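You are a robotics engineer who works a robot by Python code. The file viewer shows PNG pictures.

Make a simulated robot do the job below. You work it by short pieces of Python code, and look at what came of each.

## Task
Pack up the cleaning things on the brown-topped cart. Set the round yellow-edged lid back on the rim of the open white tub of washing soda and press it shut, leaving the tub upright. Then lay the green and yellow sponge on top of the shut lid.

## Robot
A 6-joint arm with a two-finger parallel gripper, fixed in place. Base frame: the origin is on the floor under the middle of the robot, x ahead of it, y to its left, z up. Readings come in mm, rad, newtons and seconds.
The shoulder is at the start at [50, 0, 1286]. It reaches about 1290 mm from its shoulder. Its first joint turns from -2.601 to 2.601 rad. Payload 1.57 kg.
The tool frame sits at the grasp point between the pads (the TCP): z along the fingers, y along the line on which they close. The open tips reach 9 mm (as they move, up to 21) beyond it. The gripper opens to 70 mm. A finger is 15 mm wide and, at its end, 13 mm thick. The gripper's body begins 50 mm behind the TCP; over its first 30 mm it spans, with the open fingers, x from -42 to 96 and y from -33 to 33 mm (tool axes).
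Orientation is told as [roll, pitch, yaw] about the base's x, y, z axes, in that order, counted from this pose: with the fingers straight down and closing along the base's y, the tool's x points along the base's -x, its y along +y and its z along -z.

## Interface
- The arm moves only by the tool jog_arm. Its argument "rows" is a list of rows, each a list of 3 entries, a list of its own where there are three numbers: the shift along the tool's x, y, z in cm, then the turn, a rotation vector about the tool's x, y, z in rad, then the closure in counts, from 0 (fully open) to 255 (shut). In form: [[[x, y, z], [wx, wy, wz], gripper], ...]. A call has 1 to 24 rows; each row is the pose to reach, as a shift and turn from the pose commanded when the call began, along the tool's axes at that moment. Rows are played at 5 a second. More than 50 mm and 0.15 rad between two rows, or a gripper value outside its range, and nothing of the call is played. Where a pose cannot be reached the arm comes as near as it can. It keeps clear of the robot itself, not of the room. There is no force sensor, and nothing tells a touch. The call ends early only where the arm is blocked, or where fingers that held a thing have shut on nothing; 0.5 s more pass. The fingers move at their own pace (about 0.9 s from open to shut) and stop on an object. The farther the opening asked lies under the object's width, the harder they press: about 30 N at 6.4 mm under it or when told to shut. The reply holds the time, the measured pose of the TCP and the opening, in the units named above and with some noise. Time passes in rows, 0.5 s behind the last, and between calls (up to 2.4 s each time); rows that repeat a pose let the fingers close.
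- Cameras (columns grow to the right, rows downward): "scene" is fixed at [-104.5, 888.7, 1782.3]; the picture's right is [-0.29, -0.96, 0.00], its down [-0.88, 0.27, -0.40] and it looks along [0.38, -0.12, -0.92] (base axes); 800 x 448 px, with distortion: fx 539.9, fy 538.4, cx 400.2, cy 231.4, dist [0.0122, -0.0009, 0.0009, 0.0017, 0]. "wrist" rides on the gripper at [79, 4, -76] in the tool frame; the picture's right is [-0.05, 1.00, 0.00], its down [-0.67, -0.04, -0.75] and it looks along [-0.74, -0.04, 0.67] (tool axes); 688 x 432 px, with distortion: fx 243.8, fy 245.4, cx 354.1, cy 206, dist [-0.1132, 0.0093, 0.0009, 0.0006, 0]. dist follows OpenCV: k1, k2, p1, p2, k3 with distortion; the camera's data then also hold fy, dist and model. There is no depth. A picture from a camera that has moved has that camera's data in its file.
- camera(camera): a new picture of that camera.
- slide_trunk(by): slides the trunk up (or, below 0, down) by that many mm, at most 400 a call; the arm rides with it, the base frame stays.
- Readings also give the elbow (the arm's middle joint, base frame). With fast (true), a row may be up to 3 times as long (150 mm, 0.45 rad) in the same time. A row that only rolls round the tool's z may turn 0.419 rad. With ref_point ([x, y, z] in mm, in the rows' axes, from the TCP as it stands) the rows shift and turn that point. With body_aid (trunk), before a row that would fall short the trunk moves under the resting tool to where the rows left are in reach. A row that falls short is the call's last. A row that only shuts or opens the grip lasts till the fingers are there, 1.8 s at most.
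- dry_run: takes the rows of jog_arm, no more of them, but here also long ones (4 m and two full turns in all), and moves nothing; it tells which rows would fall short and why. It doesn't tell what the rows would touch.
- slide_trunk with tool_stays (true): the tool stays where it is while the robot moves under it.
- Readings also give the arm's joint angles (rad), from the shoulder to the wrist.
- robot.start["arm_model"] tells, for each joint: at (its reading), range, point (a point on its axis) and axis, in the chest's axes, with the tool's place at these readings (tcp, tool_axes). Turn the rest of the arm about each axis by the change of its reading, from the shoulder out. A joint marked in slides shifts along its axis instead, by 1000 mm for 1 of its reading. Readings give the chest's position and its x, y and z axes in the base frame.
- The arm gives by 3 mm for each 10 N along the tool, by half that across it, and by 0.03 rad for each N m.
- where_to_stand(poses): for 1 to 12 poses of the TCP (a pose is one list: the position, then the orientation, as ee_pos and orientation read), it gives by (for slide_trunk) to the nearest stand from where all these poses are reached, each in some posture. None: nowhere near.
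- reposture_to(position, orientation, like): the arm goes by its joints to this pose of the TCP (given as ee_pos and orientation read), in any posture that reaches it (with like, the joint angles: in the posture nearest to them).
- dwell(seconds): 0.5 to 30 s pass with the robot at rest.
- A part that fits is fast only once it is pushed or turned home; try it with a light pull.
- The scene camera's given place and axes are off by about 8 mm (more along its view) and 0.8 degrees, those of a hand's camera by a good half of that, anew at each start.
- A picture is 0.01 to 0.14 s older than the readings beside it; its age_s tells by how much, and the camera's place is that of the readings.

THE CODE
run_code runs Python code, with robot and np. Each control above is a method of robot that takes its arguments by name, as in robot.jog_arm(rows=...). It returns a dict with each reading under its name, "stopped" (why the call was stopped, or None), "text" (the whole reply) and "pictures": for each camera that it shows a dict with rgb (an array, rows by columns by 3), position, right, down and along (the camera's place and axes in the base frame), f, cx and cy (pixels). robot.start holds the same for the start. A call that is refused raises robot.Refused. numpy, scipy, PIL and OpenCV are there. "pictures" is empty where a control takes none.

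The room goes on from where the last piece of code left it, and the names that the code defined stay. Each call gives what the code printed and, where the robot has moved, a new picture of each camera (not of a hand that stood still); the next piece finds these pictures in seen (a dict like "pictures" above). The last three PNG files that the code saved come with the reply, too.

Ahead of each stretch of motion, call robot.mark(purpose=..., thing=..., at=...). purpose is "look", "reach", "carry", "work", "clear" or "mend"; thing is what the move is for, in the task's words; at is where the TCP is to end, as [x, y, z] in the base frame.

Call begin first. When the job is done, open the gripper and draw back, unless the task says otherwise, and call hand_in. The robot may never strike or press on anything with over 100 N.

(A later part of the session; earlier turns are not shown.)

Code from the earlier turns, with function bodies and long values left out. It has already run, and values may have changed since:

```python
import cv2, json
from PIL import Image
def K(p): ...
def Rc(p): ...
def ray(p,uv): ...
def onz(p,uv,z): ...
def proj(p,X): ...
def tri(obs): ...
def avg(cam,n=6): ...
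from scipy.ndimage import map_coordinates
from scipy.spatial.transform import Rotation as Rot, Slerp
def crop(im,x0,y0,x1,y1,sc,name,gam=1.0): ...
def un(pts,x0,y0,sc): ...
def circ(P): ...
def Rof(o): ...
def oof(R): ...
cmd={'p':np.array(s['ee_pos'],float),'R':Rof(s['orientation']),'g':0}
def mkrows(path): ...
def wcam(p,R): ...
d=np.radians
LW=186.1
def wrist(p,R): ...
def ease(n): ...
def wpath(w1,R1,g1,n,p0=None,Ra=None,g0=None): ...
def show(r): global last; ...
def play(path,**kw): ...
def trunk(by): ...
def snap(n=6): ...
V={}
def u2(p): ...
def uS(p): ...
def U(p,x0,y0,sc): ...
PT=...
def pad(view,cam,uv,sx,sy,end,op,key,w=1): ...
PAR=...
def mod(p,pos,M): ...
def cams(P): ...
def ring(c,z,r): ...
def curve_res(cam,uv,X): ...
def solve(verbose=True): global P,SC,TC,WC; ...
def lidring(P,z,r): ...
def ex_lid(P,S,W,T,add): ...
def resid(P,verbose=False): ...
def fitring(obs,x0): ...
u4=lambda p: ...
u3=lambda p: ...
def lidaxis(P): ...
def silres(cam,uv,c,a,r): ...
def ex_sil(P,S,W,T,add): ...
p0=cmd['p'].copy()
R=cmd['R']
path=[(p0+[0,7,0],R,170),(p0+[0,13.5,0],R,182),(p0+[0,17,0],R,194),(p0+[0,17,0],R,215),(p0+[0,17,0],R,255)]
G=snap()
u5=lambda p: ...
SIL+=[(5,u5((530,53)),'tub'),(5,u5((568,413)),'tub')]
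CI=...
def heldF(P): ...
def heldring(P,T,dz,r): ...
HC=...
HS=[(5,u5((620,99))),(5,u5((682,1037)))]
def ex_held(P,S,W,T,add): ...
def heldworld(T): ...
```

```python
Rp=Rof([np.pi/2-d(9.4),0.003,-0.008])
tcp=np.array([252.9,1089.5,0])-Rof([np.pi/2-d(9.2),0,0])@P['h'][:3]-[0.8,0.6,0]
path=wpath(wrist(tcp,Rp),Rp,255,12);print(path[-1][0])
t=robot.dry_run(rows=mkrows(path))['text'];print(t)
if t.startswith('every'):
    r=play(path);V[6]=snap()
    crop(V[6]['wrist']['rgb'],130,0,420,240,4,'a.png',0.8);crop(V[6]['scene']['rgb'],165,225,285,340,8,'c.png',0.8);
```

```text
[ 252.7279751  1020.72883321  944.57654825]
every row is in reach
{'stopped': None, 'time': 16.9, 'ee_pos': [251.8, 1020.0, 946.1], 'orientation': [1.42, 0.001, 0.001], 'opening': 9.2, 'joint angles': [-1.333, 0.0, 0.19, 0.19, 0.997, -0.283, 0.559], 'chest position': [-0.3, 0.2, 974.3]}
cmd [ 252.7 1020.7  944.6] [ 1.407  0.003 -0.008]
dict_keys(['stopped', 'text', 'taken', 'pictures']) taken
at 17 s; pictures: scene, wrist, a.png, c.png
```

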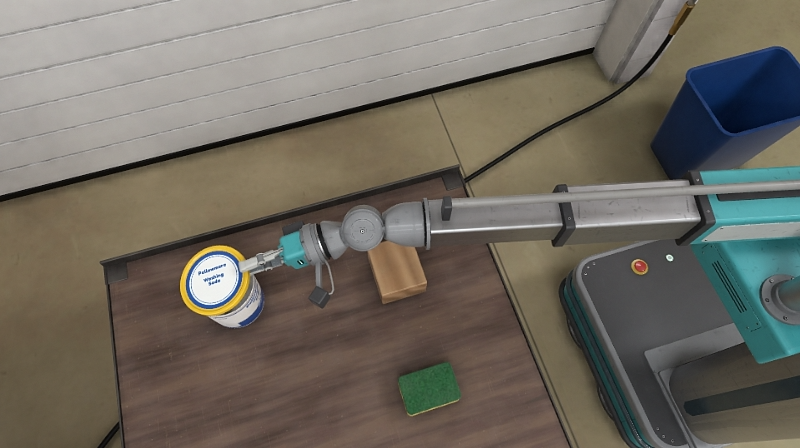

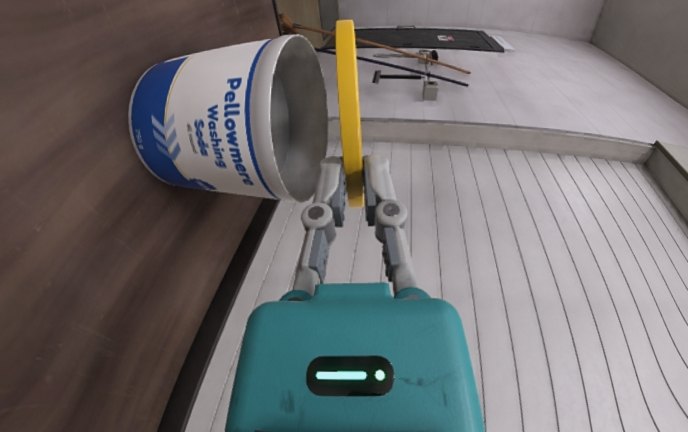

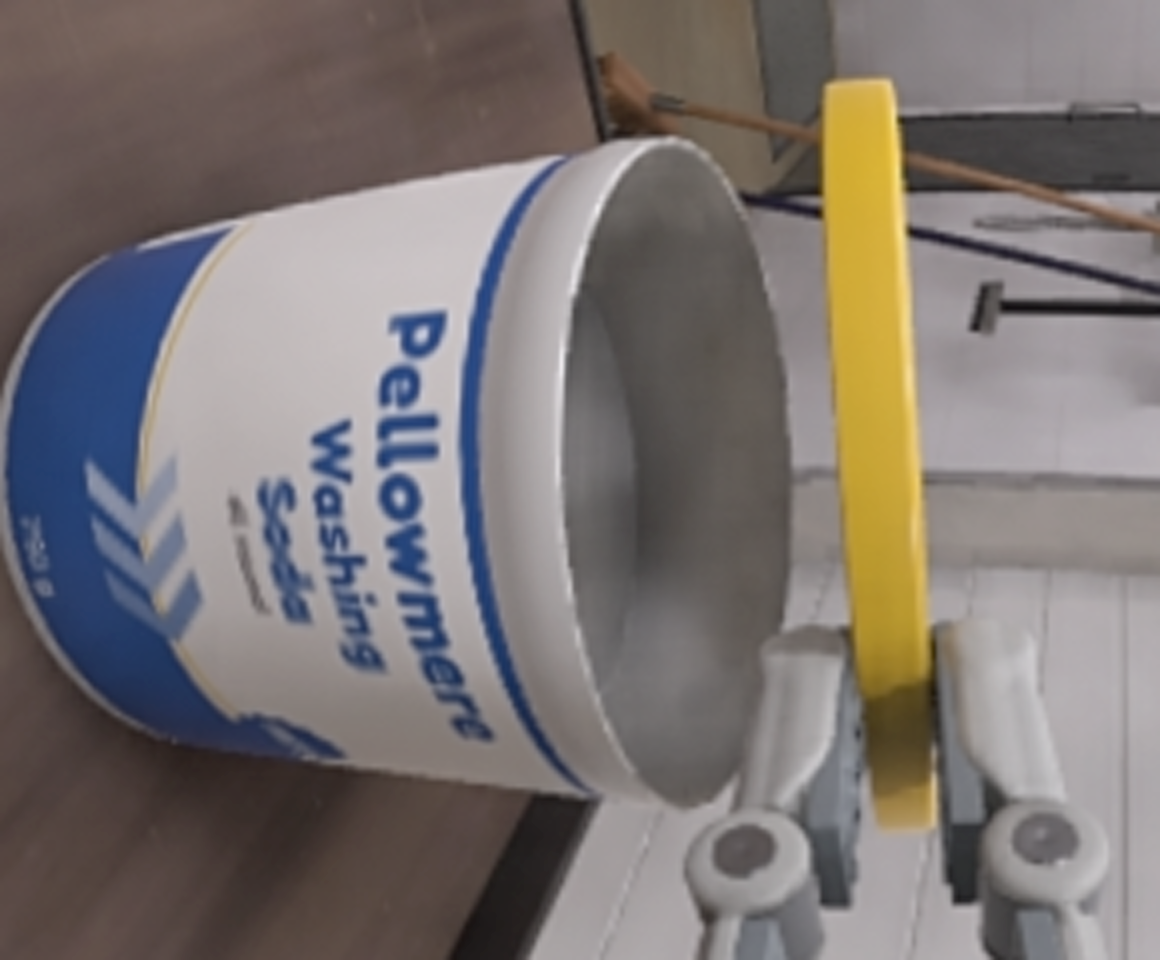

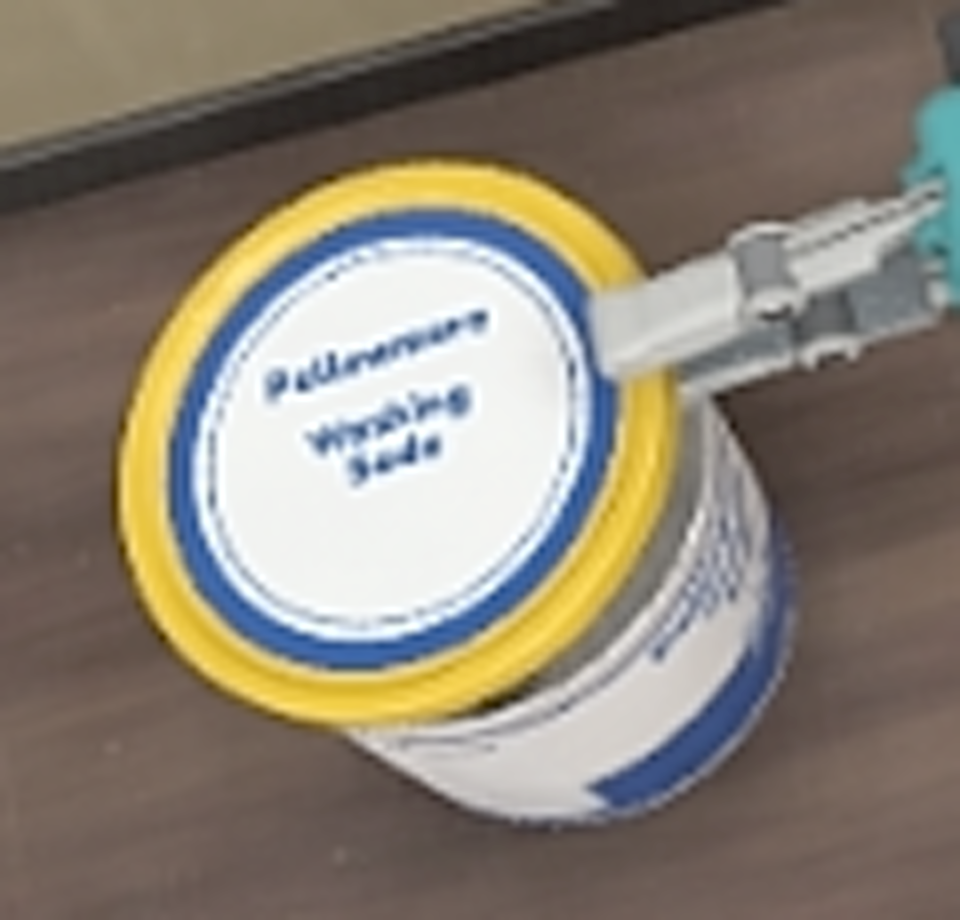

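```python
u6=lambda p:U(p,130,0,4)
SIL+=[(6,u6((660,137)),'tub'),(6,u6((675,809)),'tub')]
CI+=[('w',6,un([(708,155),(748,220),(778,330),(792,480),(787,600),(715,797),(634,770),(595,690),(567,570),(558,440),(570,310),(603,200)],130,0,4),'tub','zrim','rrim'),('w',6,un([(75,268),(25,330),(2,550),(40,640),(100,710)],130,0,4),'tub','zcart','rbot')]
HC+=[('s',6,un([(168,490),(195,365),(290,250),(420,208),(520,232),(580,290),(618,400),(585,520),(490,627),(365,669),(260,642),(192,575)],165,225,8),'zlab','rlab'),
('w',6,un([(822,130),(827,300),(837,470),(850,620)],130,0,4),'zbot','rlid')]
HS+=[(6,u6((856,79))),(6,u6((905,829)))]
solve()
c,a=heldworld(TC[6]);print(c,a,TC[6][0],oof(TC[6][1]))
B=heldring(P,TC[6],-10.1,57.7);print('bottom centre',B[:-1].mean(0),'far',B[B[:,1].argmax()],'near',B[B[:,1].argmin()])
# lower finger outline in the plane x=+5 (tool)
def ontool(i,uv,x):
    dd=ray(WC[i],uv)@TC[i][1];o=TC[i][1].T@(WC[i]['position']-TC[i][0]);return o+dd*((x-o[0])/dd[:,:1])
F=ontool(6,un([(830,624),(785,632),(762,652),(760,695),(738,790),(685,870)],130,0,4),6);print(F.round(1),(F@TC[6][1].T+TC[6][0]).round(1))
def overlay(cam,im,curves,x0,y0,x1,y1,sc,name,gam=.8):
    c=crop(im,x0,y0,x1,y1,sc,name,gam).copy()
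    for X,col in curves:
        for q in ((proj(cam,X[::4])+.5-[x0,y0])*sc-.5): cv2.circle(c,(int(round(q[0])),int(round(q[1]))),1,col,-1)
    Image.fromarray(c).save(name)
cur=[(B,(255,0,0)),(heldring(P,TC[6],0,57.7),(255,0,255)),(ring(P['tub'],P['zrim'][0],P['rrim'][0]),(0,255,0))]
overlay(WC[6],V[6]['wrist']['rgb'],cur,230,0,420,230,5,'a.png');overlay(SC,V[6]['scene']['rgb'],cur,165,225,285,340,8,'c.png')
```

```text
liptopN [ 0.5  0.5  0.4 -0.   0.3  0.9 -0.1 -0.2]
capN_in [-0.3 -0.2 -0.3  0.2  0.1 -0.1]
capN_lip [ 0.1  0.  -0.  -0.1  0.1  0.1 -0.  -0.1]
liptopF [ 0.1  0.1  0.4 -0.2 -0.4  0.2]
capF_in [ 0.  -0.2  0.  -0.3]
blkB [-0.2 -0.  -0.7  1.2  0.4  0.  -0.1 -1.1]
blkT [ 0.4  0.5  0.1 -1.4  0.1  0.8]
blkT2 [ 0.5  0.1  0.3  0.3 -0.3 -0.3]
blkB3 [-0.7  0.8  0.5 -0.1  0.1 -0.3  0.2  0. ]
blkT3 [-0.3 -0.2  0.1  0.2 -0.1 -0.1]
speck [-0.   0.7  0.1 -0.6 -0.1 -0.3  0.1  0.4]
pads [ 1.1  0.5 -0.7 -1.  -0.1 -0.1 -0.1  0.1  0.5  0.3  0.6 -0.5  0.9 -0.8  0.2  0.6  0.8  0.2 -0.  -0.5 -1.2  0.1  0.5  0.6 -0.1  0.1  0.1 -0.6 -0.1 -0.6 -0.4  0.4  0.7 -0.5  0.3  0.1 -0.2  0.4 -0.7
  0.5  0.5 -0.1 -0.1 -0.8 -0.3  0.5 -0.4 -0.4  0.1 -0.2  0.3  0.1 -0.8  0.3 -0.2 -0.2 -0.2 -0.5 -0.7  0.8 -0.1 -0.4 -0.1 -0.5]
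('s', 0, 'zrim') [-0.2  0.  -0.1 -0.3 -0.3 -0.   0.1 -0.4 -0.8 -0.2  0.1 -0.1 -0.4 -0.3  0.1]
('w', 1, 'zrim') [-0.2  0.2  0.  -0.4 -0.2 -0.4 -0.8 -0.4 -0.4 -1.3 -0.7]
('w', 2, 'zrim') [-0.1 -0.2 -0.5 -0.4 -0.4 -1.  -1.6]
('s', 0, 'zcart') [-0.3 -0.   0.3  0.  -0.3 -0.2]
('w', 1, 'zcart') [ 0.3 -0.   0.6  0.8  0.1]
('w', 2, 'zcart') [-0.  -0.3 -0.2 -0.1 -0.2]
('w', 4, 'zrim') [-0.   0.3  0.6  0.1]
('w', 5, 'zrim') [ 1.3  0.4 -0.1 -0.2  0.4  0.3]
('w', 5, 'zcart') [ 0.1 -0.3  0.2  0.6  0.3]
('w', 6, 'zrim') [ 0.2  0.1  0.1  0.1 -0.   0.7  0.6  0.2 -0.1 -0.1  0.2  0.5]
('w', 6, 'zcart') [-0.2  0.5  0.1 -0.2 -0.8]
('s', 0, 'zlab') [-0.  -0.5 -0.7  0.   0.1 -0.2 -0.1 -0.3 -0.3 -0.   0.3  0.3]
('w', 2, 'zlab') [ 0.  -0.  -0.4 -0.9 -0.1  0.4  0.4 -0.4 -0.3  0.   0.2 -0.4  0.1  0.2]
('w', 1, 'zlab') [-0.3 -0.2  0.2  0.5 -0.3 -1.4 -0.5  0.1 -0.1]
('s', 0, 'ztop') [-0.6 -0.7 -0.5  0.1  0.5  0.5 -0.2]
('s', 0, 'zbot') [-0.4 -0.5 -0.7 -0.3  0.1  0.2]
('w', 2, 'zbot') [-0.6  0.2  0.3  0.5  0.2 -0.2 -0.3 -0.8 -1. ]
('w', 2, 'ztop') [ 0.   0.6  0.1 -0.2 -0.4 -0.1  0.6]
('w', 1, 'ztop') [-0.5  0.2  0.4 -0.1 -0.5 -0.7]
('w', 4, 'zbot') [ 1.   0.5  0.2  0.   0.1 -0.4]
('w', 3, 'zbot') [ 0.3  0.  -0.3 -0.1]
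sil [-0.2 -0.3 -0.2 -0.4 -0.3 -0.3  0.3 -0.2 -0.5  0.1  0.1]
blk [-0.4  0.3  0.3 -0.1]
('held', 's', 5, 'zlab') [ 0.2 -0.  -0.3 -0.2  0.3  1.   0.  -0.1 -0.3 -0.2  0.4  0.6]
('held', 'w', 5, 'zbot') [ 0.3  0.5 -0.1 -0.   0.2]
('held', 's', 6, 'zlab') [ 0.3  0.2 -0.4  0.   0.4  0.8  0.   0.2 -0.   0.1  0.7  0.4]
('held', 'w', 6, 'zbot') [-0.3 -0.1 -0.2 -0. ]
hsil [-0.  -0.   0.  -0.1]
ds [-0.8  5.1 15.1  3.4  8.4  4.1]
dw [  4.6  -1.7  -2.6 -10.2  -1.6   5.3]
e1 [ 0.1 -0.1  0.4  0.3  0.5 -0.4]
e2 [ 0.3 -0.2  0.5  0.4 -0.9  0.7]
e0 [-0.1  0.2  0.   0.5  0.2  0. ]
e3 [-0.1  0.4 -0.4 -0.1  0.1 -0.9]
e4 [ 0.3  0.1 -0.  -0.3  0.1  0.3]
e5 [-0.5 -0.1 -0.1 -0.8  0.5 -0.4]
e6 [-0.1 -0.4 -0.3  0.2  0.1  0.1]
pri [-0.7  0.   1.   0.6 -0.1 -0.   0.  -1.1]
lid [231.9 795.5] +- [0.5 0.8]
zlab [857.2] +- [0.4]
rlab [48.2] +- [0.2]
ztop [859.3] +- [0.5]
zbot [849.6] +- [0.4]
rlid [57.9] +- [0.2]
tub [ 253.9 1086.9] +- [0.8 1. ]
zrim [902.7] +- [0.5]
rrim [54.7] +- [0.2]
zcart [797.2] +- [0.7]
rbot [49.] +- [0.5]
t32 [19.3] +- [0.8]
t70 [8.3] +- [0.7]
plen [33.] +- [0.2]
pw [7.2] +- [0.1]
dop [1.] +- [0.3]
ds [-0.8  5.1 15.1  3.4  8.4  4.1] +- [2.1 1.9 1.7 2.1 2.2 1.7]
dw [  4.6  -1.7  -2.6 -10.2  -1.6   5.3] +- [0.4 0.2 0.8 1.8 1.6 1.3]
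liptopN [399.8 600.4 815.4] +- [0.9 0.8 1. ]
capN_in [360.3 638.9 796.1] +- [1.1 0.8 1.1]
capN_lip [394.2 639.1 795.4] +- [1.  0.8 1.2]
liptopF [ 399.9 1313.4  815.5] +- [1.6 1.9 1.1]
capF_in [ 361.6 1276.   796.1] +- [1.6 1.8 1.2]
blkB [170.7 748.3 797.8] +- [0.6 1.  0.7]
blkT [170.6 748.1 849.3] +- [0.6 1.1 0.5]
blkT2 [170.4 830.7 849.5] +- [0.6 1.1 0.5]
tilt [-85.3  68.9] +- [3.9 3.7]
dop2 [3.8] +- [0.3]
t26 [19.8] +- [0.8]
blkB3 [268.1 747.9 796.8] +- [0.7 0.9 0.6]
blkT3 [268.4 747.8 849.6] +- [0.7 0.9 0.5]
speck [251.  695.1 795.4] +- [0.8 0.9 0.8]
h [ 0.3  3.7 69.1 21.4  0.1] +- [0.4 0.7 0.9 8.3 8.2]
[ 251.29439406 1088.50023832  939.07503079] [0.00102387 0.17113992 0.9852462 ] [ 251.67906495 1019.64090296  945.75157406] [1.42021535 0.00108447 0.001075  ]
bottom centre [ 251.28405298 1086.77172517  929.12404414] far [ 251.21214586 1143.62042934  919.24934599] near [ 251.3559601  1029.923021    938.99874229]
[[  6.   -8.5  23. ]
 [  6.  -14.3  21.8]
 [  6.  -16.9  18. ]
 [  6.  -16.4   9.7]
 [  6.  -17.4  -6. ]
 [  6.  -21.8 -17. ]] [[ 245.6 1041.1  933.9]
 [ 245.6 1039.1  928.4]
 [ 245.6 1034.9  926.3]
 [ 245.7 1026.8  928.1]
 [ 245.7 1011.1  929.5]
 [ 245.7  999.6  926.8]]
at 17 s; pictures: a.png, c.png
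```

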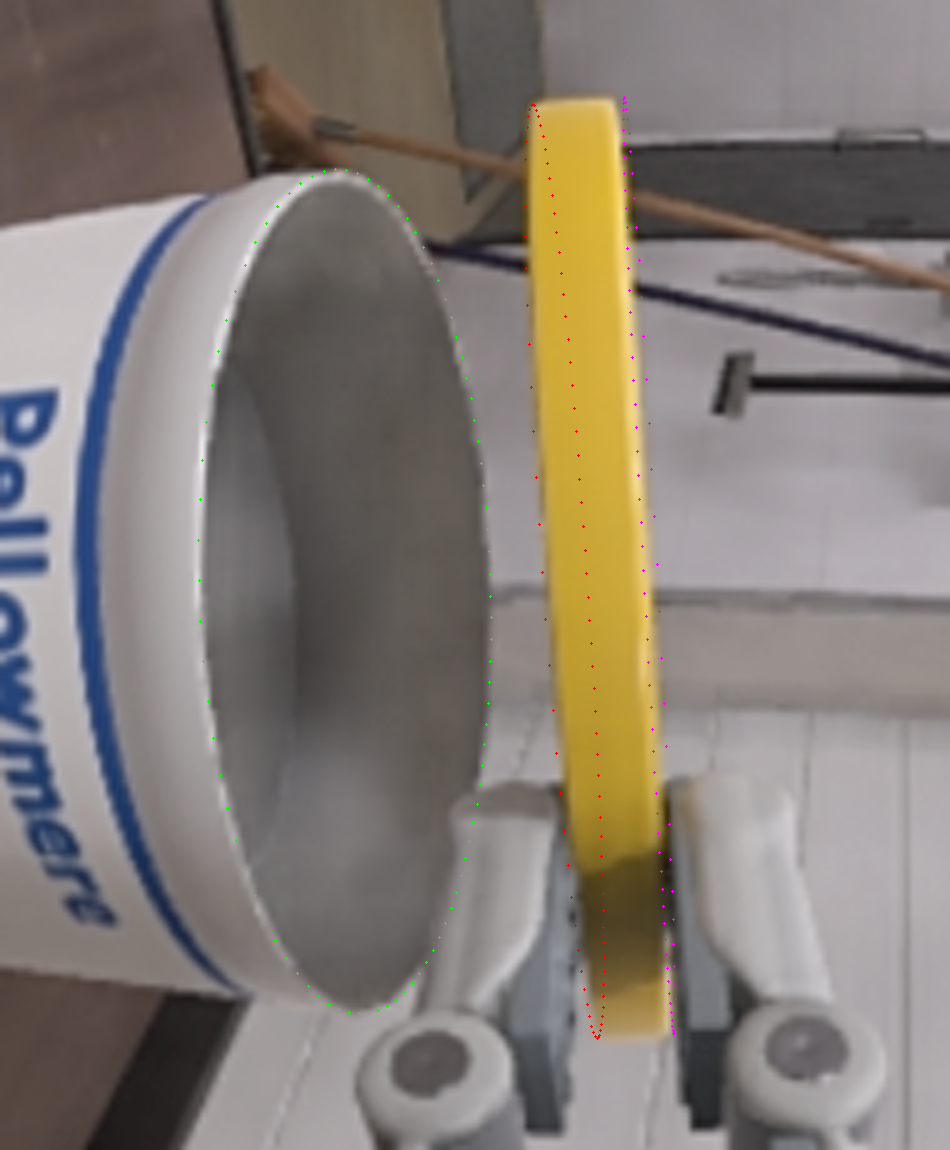

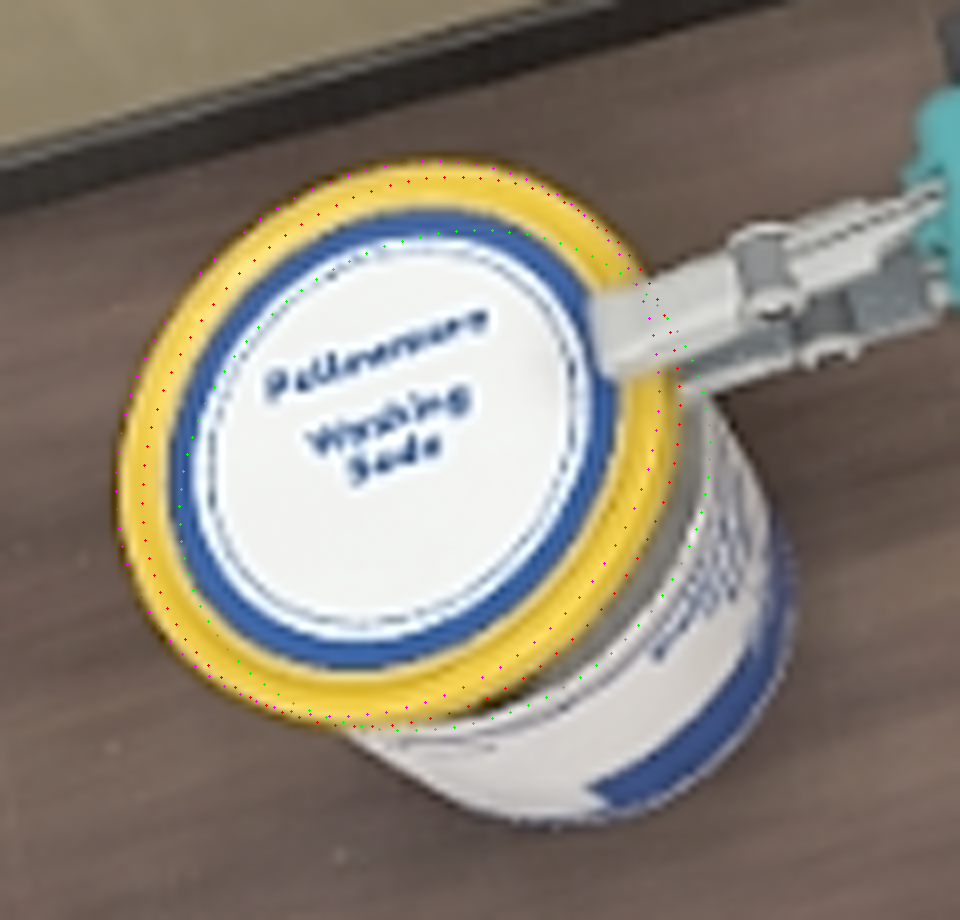

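```python
r=play([(cmd['p']+[2.6,2.7,0],cmd['R'],255)])
r=trunk(-20.5)
V[7]=snap();PAR['e7']=np.zeros(6);P['e7']=np.zeros(6);SC,WC,TC=cams(P)
B=heldring(P,TC[7],-10.1,57.7);print('bottom centre',B[:-1].mean(0),'far',B[B[:,1].argmax()],'near',B[B[:,1].argmin()])
cur=[(B,(255,0,0)),(heldring(P,TC[7],0,57.7),(255,0,255)),(ring(P['tub'],P['zrim'][0],P['rrim'][0]),(0,255,0))]
overlay(WC[7],V[7]['wrist']['rgb'],cur,230,0,420,230,5,'a.png');overlay(SC,V[7]['scene']['rgb'],cur,165,225,285,340,8,'c.png')
```

```text
{'stopped': None, 'time': 17.7, 'ee_pos': [253.9, 1023.1, 945.2], 'orientation': [1.418, 0.001, 0.001], 'opening': 9.2, 'joint angles': [-1.332, 0.0, 0.192, 0.192, 0.998, -0.286, 0.557], 'chest position': [-0.3, 0.2, 974.3]}
cmd [ 255.3 1023.4  944.6] [ 1.407  0.003 -0.008]
{'stopped': None, 'time': 18.6, 'ee_pos': [256.1, 1022.6, 925.3], 'orientation': [1.42, 0.001, 0.001], 'opening': 9.2, 'joint angles': [-1.332, 0.0, 0.192, 0.192, 1.0, -0.284, 0.555], 'chest position': [-0.6, 0.2, 954.0]}
cmd [ 255.3 1023.4  924.1] [ 1.407  0.003 -0.008]
dict_keys(['stopped', 'text', 'taken', 'pictures']) taken
bottom centre [ 255.71141633 1089.72727059  908.65798625] far [ 255.64459671 1146.57385294  898.77104482] near [ 255.77823595 1032.88068825  918.54492767]
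at 19 s; pictures: scene, wrist, a.png, c.png
```

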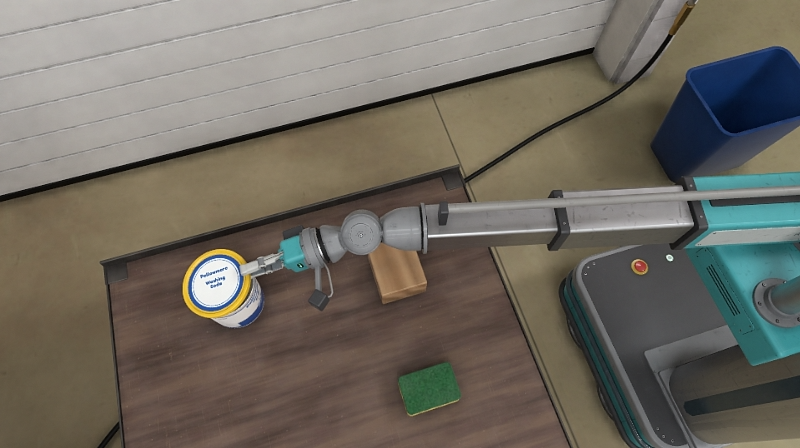

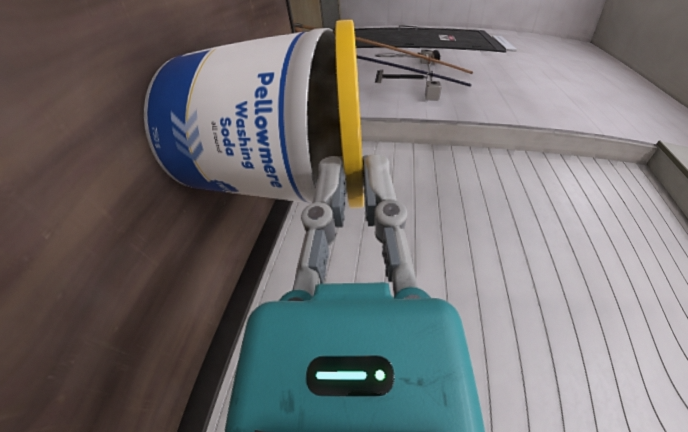

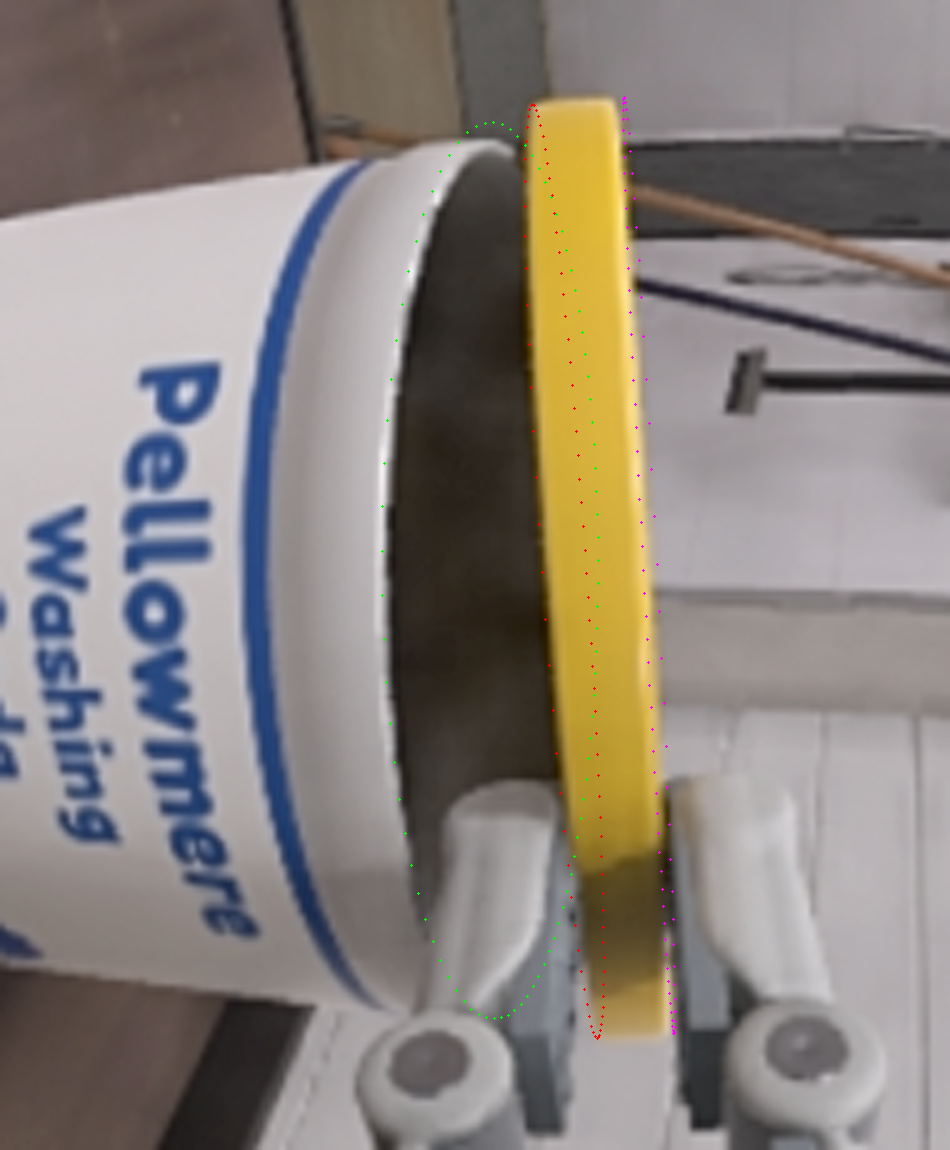

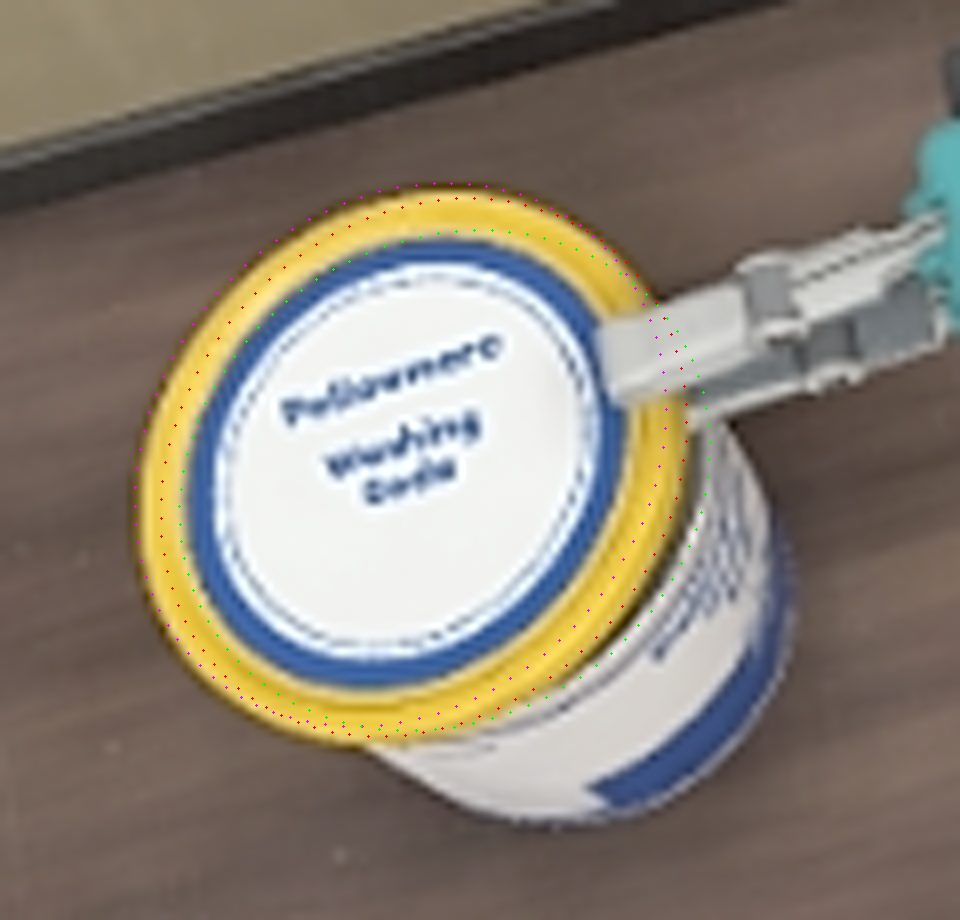

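```python
robot.mark(purpose="clear",thing="round yellow-edged lid",at=[254,985,927])
w=wrist(cmd['p'],cmd['R']);Rq=Rof([1.407+0.013,0.003,-0.008])
at=lambda dy,R:w+[0,dy,0]+LW*R[:,2]
Rh=Rof([1.407+0.005,0.003,-0.008])
path=[(at(-.2,Rh),Rh,218),(at(-.5,Rq),Rq,203),(at(-1.0,Rq),Rq,203),(at(-2.5,Rq),Rq,203),(at(-6,Rq),Rq,203),(at(-14,Rq),Rq,203),(at(-27,Rq),Rq,203),(at(-38,Rq),Rq,203)]
r=play(path)
V[8]=snap();PAR['e8']=np.zeros(6);P['e8']=np.zeros(6);SC,WC,TC=cams(P)
cur=[(ring(P['tub'],P['zrim'][0]+2,57.7),(255,0,255)),(ring(P['tub'],P['zrim'][0]-8,57.7),(255,0,0))]
overlay(WC[8],V[8]['wrist']['rgb'],cur,230,0,420,230,5,'a.png');overlay(SC,V[8]['scene']['rgb'],cur,165,225,285,340,8,'c.png')
```

```text
{'stopped': None, 'time': 20.8, 'ee_pos': [255.5, 985.6, 927.2], 'orientation': [1.427, -0.001, 0.002], 'opening': 14.5, 'joint angles': [-1.319, 0.0, 0.173, 0.173, 1.047, -0.291, 0.506], 'chest position': [-0.6, 0.2, 954.0]}
cmd [255.3 985.8 926.5] [ 1.42   0.003 -0.008]
dict_keys(['stopped', 'text', 'taken', 'pictures']) taken
at 21 s; pictures: scene, wrist, a.png, c.png
```

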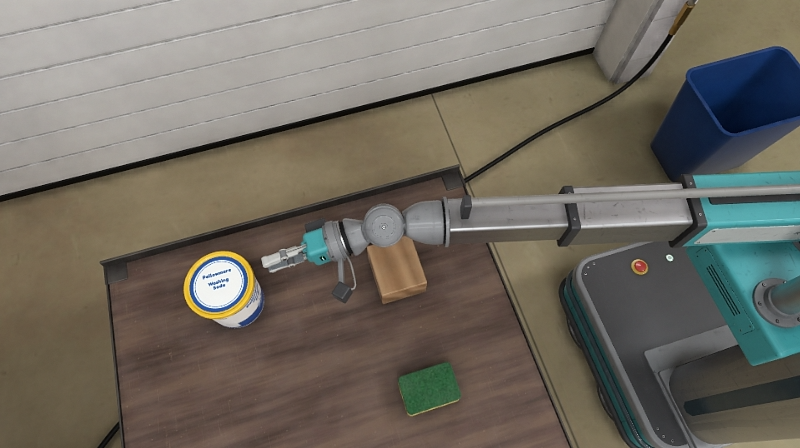

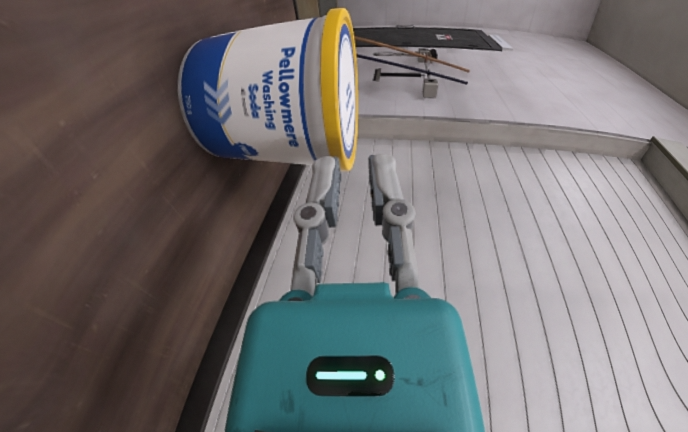

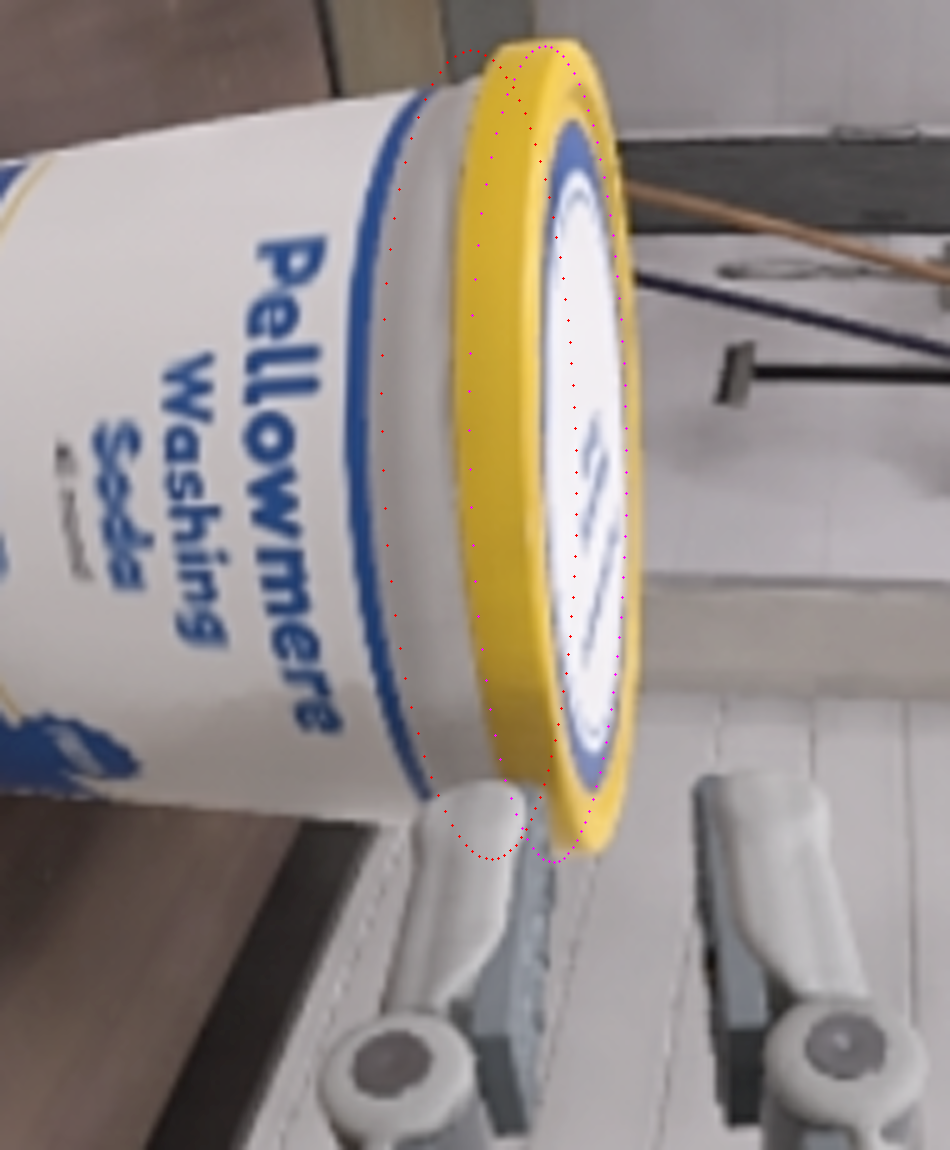

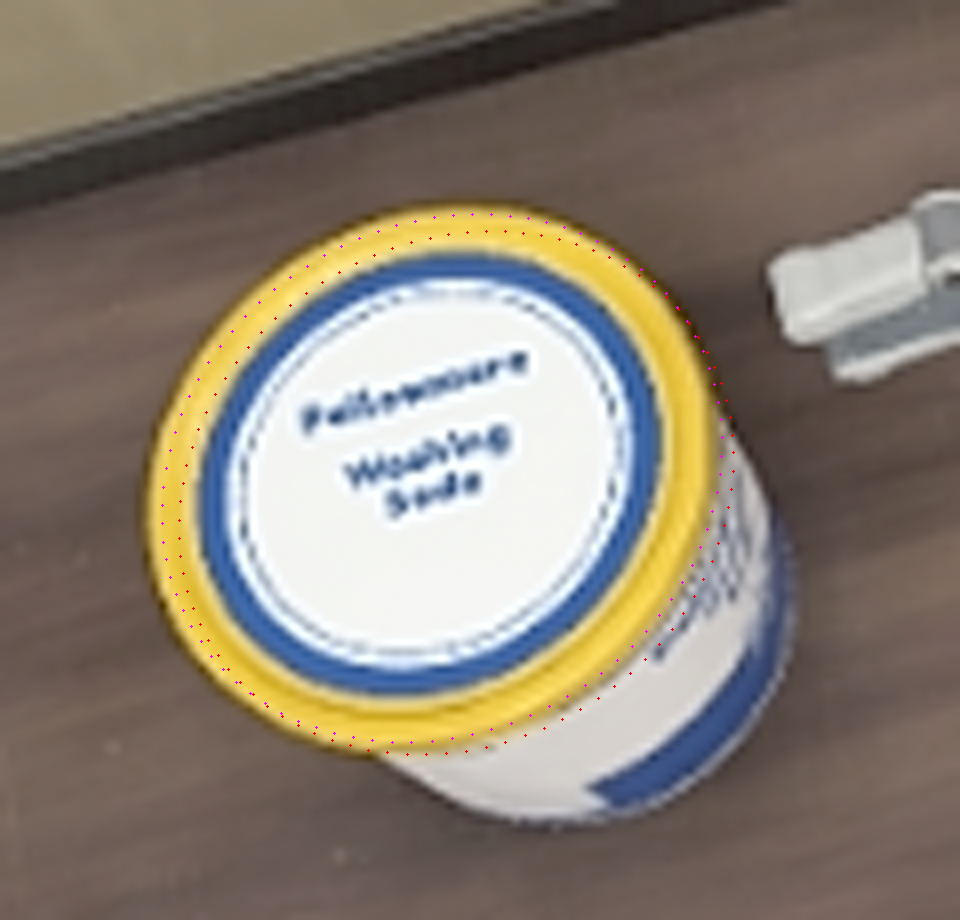

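```python
u8=lambda p:U(p,230,0,5)
def edgefit(im,cam,X,chan,sign,centre=None,half=2.5):
    # subpixel edge points along the image normal of the projected curve X
    Q=proj(cam,X);T=np.gradient(Q,axis=0);N=np.c_[T[:,1],-T[:,0]];N/=np.linalg.norm(N,axis=1)[:,None]
    c0=Q.mean(0) if centre is None else centre
    N*=np.sign(((Q-c0)*N).sum(1))[:,None]
    f=im.astype(float)@np.array(chan,float);t=np.arange(-half,half+.01,.1);out=[]
    for q,n in zip(Q,N):
        v=map_coordinates(f,[q[1]+t*n[1],q[0]+t*n[0]],order=3,mode='nearest');g=sign*np.gradient(v);j=g.argmax();out.append(q+t[j]*n)
    return np.array(out)
PAR['on']=[254,1088,909,0,0];PAR['zband']=[890];PAR['rband']=[54]
def onF(P,k='on'): return P[k][:3],Rot.from_rotvec([P[k][3]/1000,P[k][4]/1000,0]).as_matrix()
def onring(P,dz,r,k='on'):
    c,M=onF(P,k);return ring([0,0],dz,r)@M.T+c
OC=[('on','s',8,un([(199,510),(225,395),(320,290),(450,250),(560,275),(635,345),(661,440),(630,555),(535,655),(405,694),(300,670),(225,600)],165,225,8),'zlab','rlab'),
('on','w',8,un([(472,100),(458,200),(453,330),(458,480),(474,640),(494,760)],230,0,5),'zbot','rlid'),
('on','w',8,un([(572,119),(598,175),(618,320),(628,500),(622,680),(593,794),(570,735),(552,560),(543,350),(550,190)],230,0,5),'zlab','rlab')]
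OS=[('on',8,u8((535,39))),('on',8,u8((580,855)))]
# upper edge of the blue band on the tub, same feature in several views
CI+=[('w',6,un([(540,185),(505,260),(484,360),(478,470),(490,590),(520,695),(560,765)],130,0,4),'tub','zband','rband'),
('w',7,un([(325,220),(288,340),(271,480),(272,620),(290,770),(320,890),(355,972)],230,0,5),'tub','zband','rband'),
('w',8,un([(402,140),(378,230),(364,350),(364,480),(380,620),(405,735)],230,0,5),'tub','zband','rband'),
('w',7,un([(445,180),(410,290),(388,450),(385,620),(398,790),(484,139)],230,0,5),'tub','zrim','rrim')]
HC+=[('s',7,un([(188,510),(214,392),(305,278),(440,237),(530,255),(590,305),(627,425),(595,545),(500,648),(378,689),(275,665),(210,598)],165,225,8),'zlab','rlab')]
BS=[(6,u6((568,155))),(6,u6((592,799))),(7,u8((372,158))),(7,u8((385,1011))),(8,u8((430,89)))]
def ex_on(P,S,W,T,add):
    for k,c,i,uv,zk,rk in OC: add((k,c,i,zk),curve_res(S if c=='s' else W[i],uv,onring(P,P[zk][0]-P['ztop'][0],P[rk][0],k)),0.5)
    add('osil',np.array([silres(W[i],uv,onF(P,k)[0],onF(P,k)[1][:,2],P['rlid'][0]) for k,i,uv in OS]),0.4)
    add('bsil',np.array([silres(W[i],uv,np.r_[P['tub'],P['zband']],np.array([0,0,1.]),P['rband'][0]) for i,uv in BS]),0.4)
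EXTRA=[ex_lid,ex_sil,ex_held,ex_on]
import io,contextlib
def qsolve(keys):
    b=io.StringIO()
    with contextlib.redirect_stdout(b): solve()
    print('\n'.join(l for l in b.getvalue().split('\n') if any(k in l for k in keys)))
qsolve(['on','sil','band','tub','zrim','rrim','rlid','zlab [','zbot [','ztop [','e7','e8','e6'])
B=onring(P,P['zbot'][0]-P['ztop'][0],57.8);print(B[:-1].mean(0),B[B[:,2].argmax()],B[B[:,2].argmin()])
cur=[(B,(255,0,0)),(onring(P,P['zlab'][0]-P['ztop'][0],48.2),(255,0,255)),(ring(P['tub'],P['zrim'][0],P['rrim'][0]),(0,255,0)),(ring(P['tub'],P['zband'][0],P['rband'][0]),(0,255,255))]
overlay(WC[8],V[8]['wrist']['rgb'],cur,280,0,380,180,6,'a.png')
```

```text
('s', 0, 'zrim') [-0.2  0.  -0.1 -0.2 -0.1  0.1  0.2 -0.3 -0.7 -0.2  0.1 -0.2 -0.5 -0.4 -0. ]
('w', 1, 'zrim') [-0.3  0.1 -0.  -0.4 -0.2 -0.4 -0.8 -0.4 -0.4 -1.3 -0.8]
('w', 2, 'zrim') [-0.2 -0.3 -0.6 -0.4 -0.4 -1.  -1.5]
('w', 4, 'zrim') [0.  0.3 0.7 0.1]
('w', 5, 'zrim') [ 1.4  0.4 -0.  -0.2  0.3  0.2]
('w', 6, 'zrim') [ 0.  -0.1 -0.  -0.  -0.1  0.9  0.8  0.3  0.1 -0.1  0.2  0.4]
('w', 6, 'zband') [-0.2  0.4  0.5 -0.  -0.5 -0.9 -0.9]
('w', 7, 'zband') [-0.1 -0.  -0.   0.2  0.4  0.4 -0.2]
('w', 8, 'zband') [ 0.3  0.2 -0.1 -0.2  0.1 -0.1]
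('w', 7, 'zrim') [-0.2 -0.1 -0.2 -0.1 -0.2 -0. ]
sil [-0.2 -0.3 -0.2 -0.4 -0.4 -0.3  0.2 -0.2 -0.5  0.4 -0.2]
hsil [-0.  -0.  -0.  -0.2]
('on', 's', 8, 'zlab') [ 0.5  0.2 -0.3 -0.2  0.1  0.2  0.3  0.3  0.   0.1  0.3  0.5]
('on', 'w', 8, 'zbot') [-1.7 -0.8  0.   0.8  1.3  0.8]
('on', 'w', 8, 'zlab') [-1.   3.   3.1  2.4  1.3 -0.5  1.5  2.4  1.1 -0.5]
osil [-0.1  0.1]
bsil [-0.3  0.2 -0.2  0.2 -0. ]
e6 [ 0.1 -0.2 -0.2 -0.1 -0.3 -0. ]
e7 [-1.2  0.1  0.1  0.1  0.4  0.3]
e8 [ 0.2 -0.3 -0.1  2.8  0.6 -0.1]
zlab [857.1] +- [0.4]
ztop [859.2] +- [0.5]
zbot [849.8] +- [0.4]
rlid [57.9] +- [0.2]
tub [ 254.3 1087. ] +- [0.6 0.9]
zrim [902.8] +- [0.4]
rrim [54.8] +- [0.2]
on [ 253.6 1088.5  911.6   -8.2   -2.2] +- [ 0.7  1.   0.8 11.3  8.5]
zband [891.1] +- [0.4]
rband [53.6] +- [0.2]
[ 253.59189358 1088.41188026  902.20997607] [ 268.55110145 1032.58335645  902.69785818] [ 238.63268571 1144.24040407  901.72209395]
at 21 s; pictures: a.png
```

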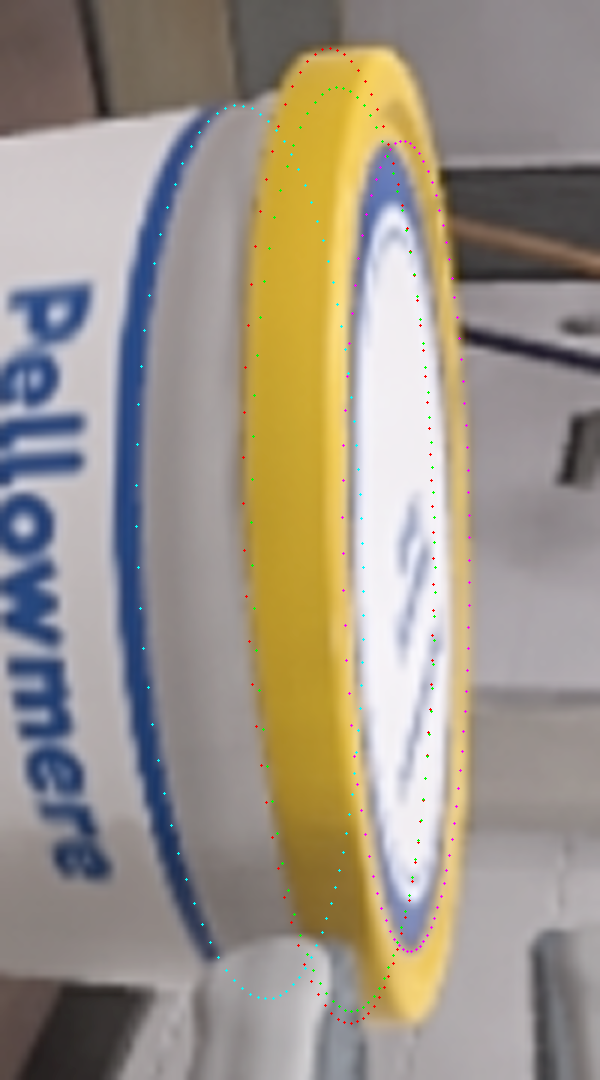

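```python
PAR['on']=np.array([254.5,1089,909.5,-50,20])
for i in range(3): qsolve(['zzz'])
qsolve(['on','sil','band','tub','zrim [','rrim','rlid','zlab [','zbot [','ztop [','e7','e8','e6','h ['])
B=onring(P,P['zbot'][0]-P['ztop'][0],57.8);print(B[:-1].mean(0),B[B[:,2].argmax()],B[B[:,2].argmin()])
cur=[(B,(255,0,0)),(onring(P,P['zlab'][0]-P['ztop'][0],48.2),(255,0,255)),(ring(P['tub'],P['zrim'][0],P['rrim'][0]),(0,255,0)),(ring(P['tub'],P['zband'][0],P['rband'][0]),(0,255,255))]
overlay(WC[8],V[8]['wrist']['rgb'],cur,280,0,380,180,6,'a.png')
```

```text
('w', 6, 'zband') [-0.3  0.3  0.4 -0.  -0.5 -0.8 -0.9]
('w', 7, 'zband') [-0.2 -0.1 -0.1  0.2  0.4  0.5 -0.2]
('w', 8, 'zband') [ 0.2  0.2 -0.1 -0.1  0.2  0. ]
sil [-0.2 -0.3 -0.2 -0.4 -0.3 -0.3  0.3 -0.2 -0.5  0.4 -0.2]
hsil [-0.1 -0.  -0.1 -0.2]
('on', 's', 8, 'zlab') [-0.  -0.3 -0.5 -0.1  0.2  0.1 -0.   0.1  0.1  0.3  0.4  0.2]
('on', 'w', 8, 'zbot') [-0.3 -0.2 -0.1 -0.1 -0.  -0.4]
('on', 'w', 8, 'zlab') [-0.   0.1  0.1 -0.1  0.1 -0.1 -0.   0.8  0.4  0.1]
osil [ 0.3 -0.1]
bsil [-0.3  0.2 -0.2  0.2 -0.1]
e6 [ 0.1 -0.3 -0.3 -0.  -0.3 -0.1]
e7 [-1.1 -0.  -0.   0.1  0.5  0.4]
e8 [ 0.3 -0.  -0.1  0.1 -0.2 -0.3]
zlab [857.5] +- [0.4]
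ztop [859.4] +- [0.5]
zbot [849.6] +- [0.4]
rlid [57.8] +- [0.2]
tub [ 254.5 1086.9] +- [0.5 0.9]
zrim [902.6] +- [0.4]
rrim [54.8] +- [0.2]
h [ 0.3  3.6 69.  24.9  2.4] +- [0.4 0.6 0.8 7.  6.9]
on [ 254.  1088.6  910.1  -55.8  -11. ] +- [0.6 0.9 0.6 4.2 4.5]
zband [891.] +- [0.4]
rband [53.6] +- [0.2]
[ 254.09971869 1088.07514768  900.34574764] [ 265.11038035 1031.42885016  903.63243411] [ 243.08905702 1144.72144519  897.05906117]
at 21 s; pictures: a.png
```

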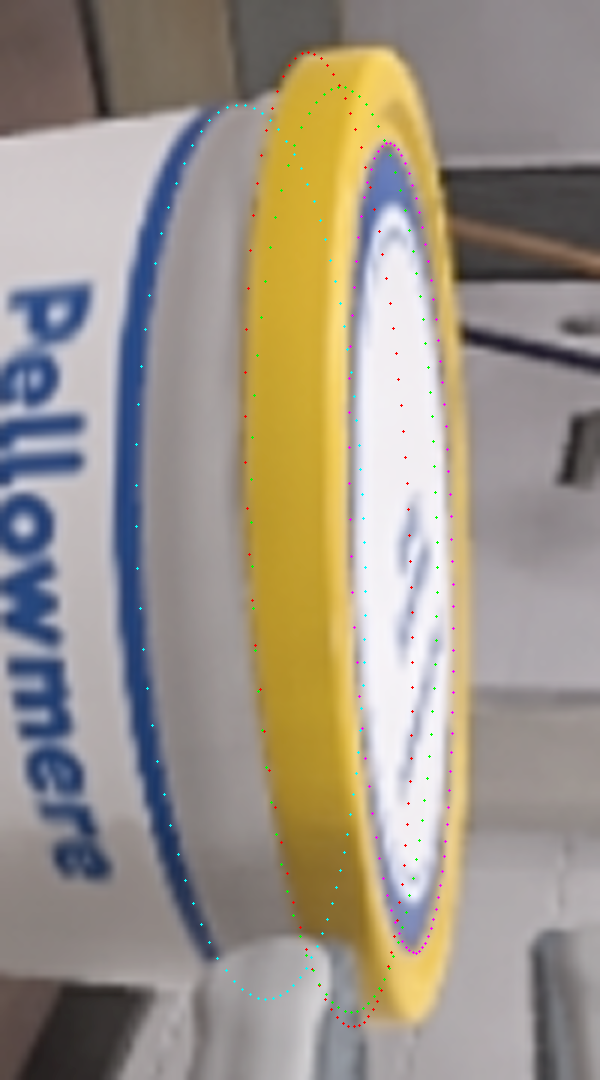

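```python
for lean in [0,2,3,4,6,8]:
    Rd=Rot.from_rotvec([d(lean),0,0]).as_matrix()@Rof([0,0,np.pi/2])
    path=wpath(wrist([254.5,1087.5,0],Rd),Rd,255,18)
    print(lean,path[-1][0],robot.dry_run(rows=mkrows(path))['text'])
print(np.array([p for p,_,_ in path]).round()+[0,0,177],Rot.from_matrix(cmd['R'].T@Rd).magnitude())
```

```text
0 [ 254.5        1087.5         768.37137305] would fall short: row 16, 17, 18 (row 16: the arm is stretched; short by 9.0 mm and 0.105 rad; no clear posture reaches the last pose from here; with body_aid the robot looks for a place from which the rows are in reach)
2 [ 254.5        1087.5         768.48474014] would fall short: row 16, 17, 18 (row 16: the arm is stretched; short by 9.0 mm and 0.087 rad; no clear posture reaches the last pose from here; with body_aid the robot looks for a place from which the rows are in reach)
3 [ 254.5        1087.5         768.62641663] would fall short: row 16, 17, 18 (row 16: the arm is stretched; short by 9.0 mm and 0.087 rad; no clear posture reaches the last pose from here; with body_aid the robot looks for a place from which the rows are in reach)
4 [ 254.5        1087.5         768.82470329] would fall short: row 17, 18 (row 17: the arm is stretched; short by 8.0 mm and 0.087 rad; no clear posture reaches the last pose from here; with body_aid the robot looks for a place from which the rows are in reach)
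6 [ 254.5        1087.5         769.39084832] every row is in reach
8 [ 254.5        1087.5         770.18248545] every row is in reach
[[ 249.  993. 1098.]
 [ 243. 1002. 1090.]
 [ 235. 1011. 1080.]
 [ 227. 1021. 1070.]
 [ 220. 1030. 1057.]
 [ 214. 1038. 1044.]
 [ 209. 1046. 1031.]
 [ 206. 1052. 1017.]
 [ 205. 1058. 1004.]
 [ 206. 1063.  992.]
 [ 209. 1067.  981.]
 [ 213. 1070.  971.]
 [ 219. 1073.  964.]
 [ 227. 1077.  958.]
 [ 234. 1080.  953.]
 [ 242. 1082.  950.]
 [ 249. 1085.  948.]
 [ 254. 1088.  947.]] 1.942364751155125
at 21 s; pictures: scene, wrist
```

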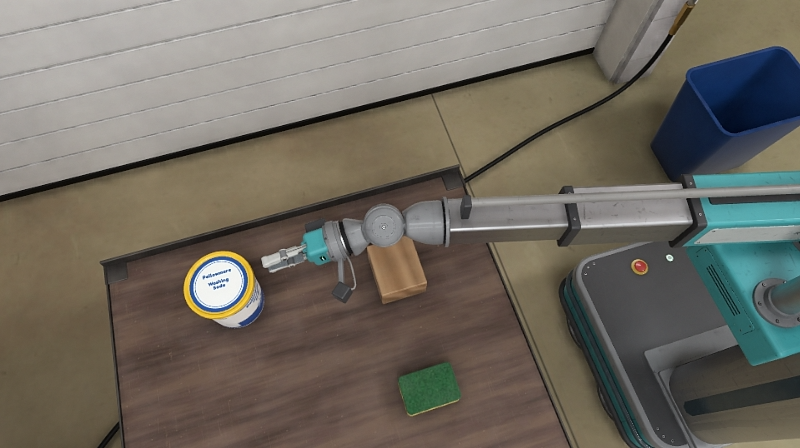

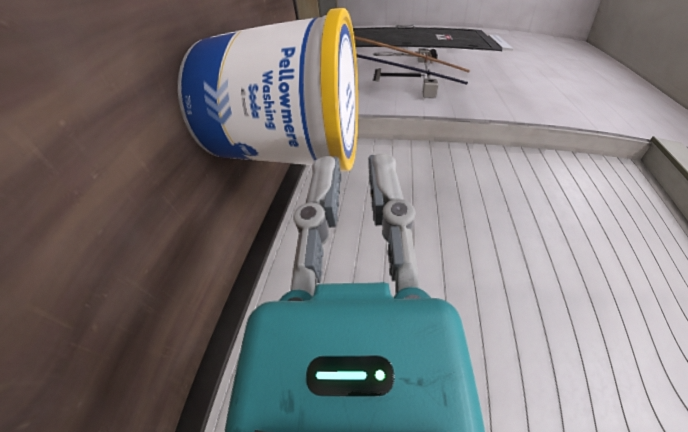

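```python
Rx=lambda a:Rot.from_rotvec([a,0,0]).as_matrix()
robot.mark(purpose="reach",thing="round yellow-edged lid",at=[255,1087,940])
r=trunk(172)
Rd=Rx(d(6))@Rof([0,0,np.pi/2])
w0=wrist(cmd['p'],cmd['R']);w1=wrist([255,1087,0],Rd);w1[2]=w0[2]
path=[]
for t in ease(18):
    R=Rx(1.42+(d(6)-1.42)*t)@Rof([0,0,np.pi/2*t]);path.append((w0+(w1-w0)*t+LW*R[:,2],R,min(255,203+100*t)))
t=robot.dry_run(rows=mkrows(path))['text'];print(t,path[-1][0])
if t.startswith('every'):
    r=play(path);V[9]=snap()
    PAR['e9']=np.zeros(6);P['e9']=np.zeros(6);SC,WC,TC=cams(P)
    overlay(WC[9],V[9]['wrist']['rgb'],cur,180,0,520,300,3,'a.png');crop(V[9]['scene']['rgb'],120,150,320,350,5,'c.png')
```

```text
{'stopped': None, 'time': 23.3, 'ee_pos': [254.3, 985.0, 1098.8], 'orientation': [1.424, 0.0, 0.002], 'opening': 14.5, 'joint angles': [-1.319, 0.0, 0.173, 0.173, 1.04, -0.291, 0.513], 'chest position': [0.4, 1.0, 1126.8]}
cmd [ 255.3  985.8 1098.5] [ 1.42   0.003 -0.008]
every row is in reach [ 255.         1087.          941.39084832]
{'stopped': None, 'time': 27.2, 'ee_pos': [254.5, 1087.5, 940.4], 'orientation': [-0.001, -0.112, 1.579], 'opening': 0.0, 'joint angles': [-1.381, 0.0, 0.304, 0.304, 0.023, -1.461, -0.201], 'chest position': [-0.8, 0.4, 1125.3]}
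cmd [ 255.  1087.   941.4] [ 0.    -0.105  1.571]
dict_keys(['stopped', 'text', 'taken', 'pictures']) taken
at 27 s; pictures: scene, wrist, a.png, c.png
```

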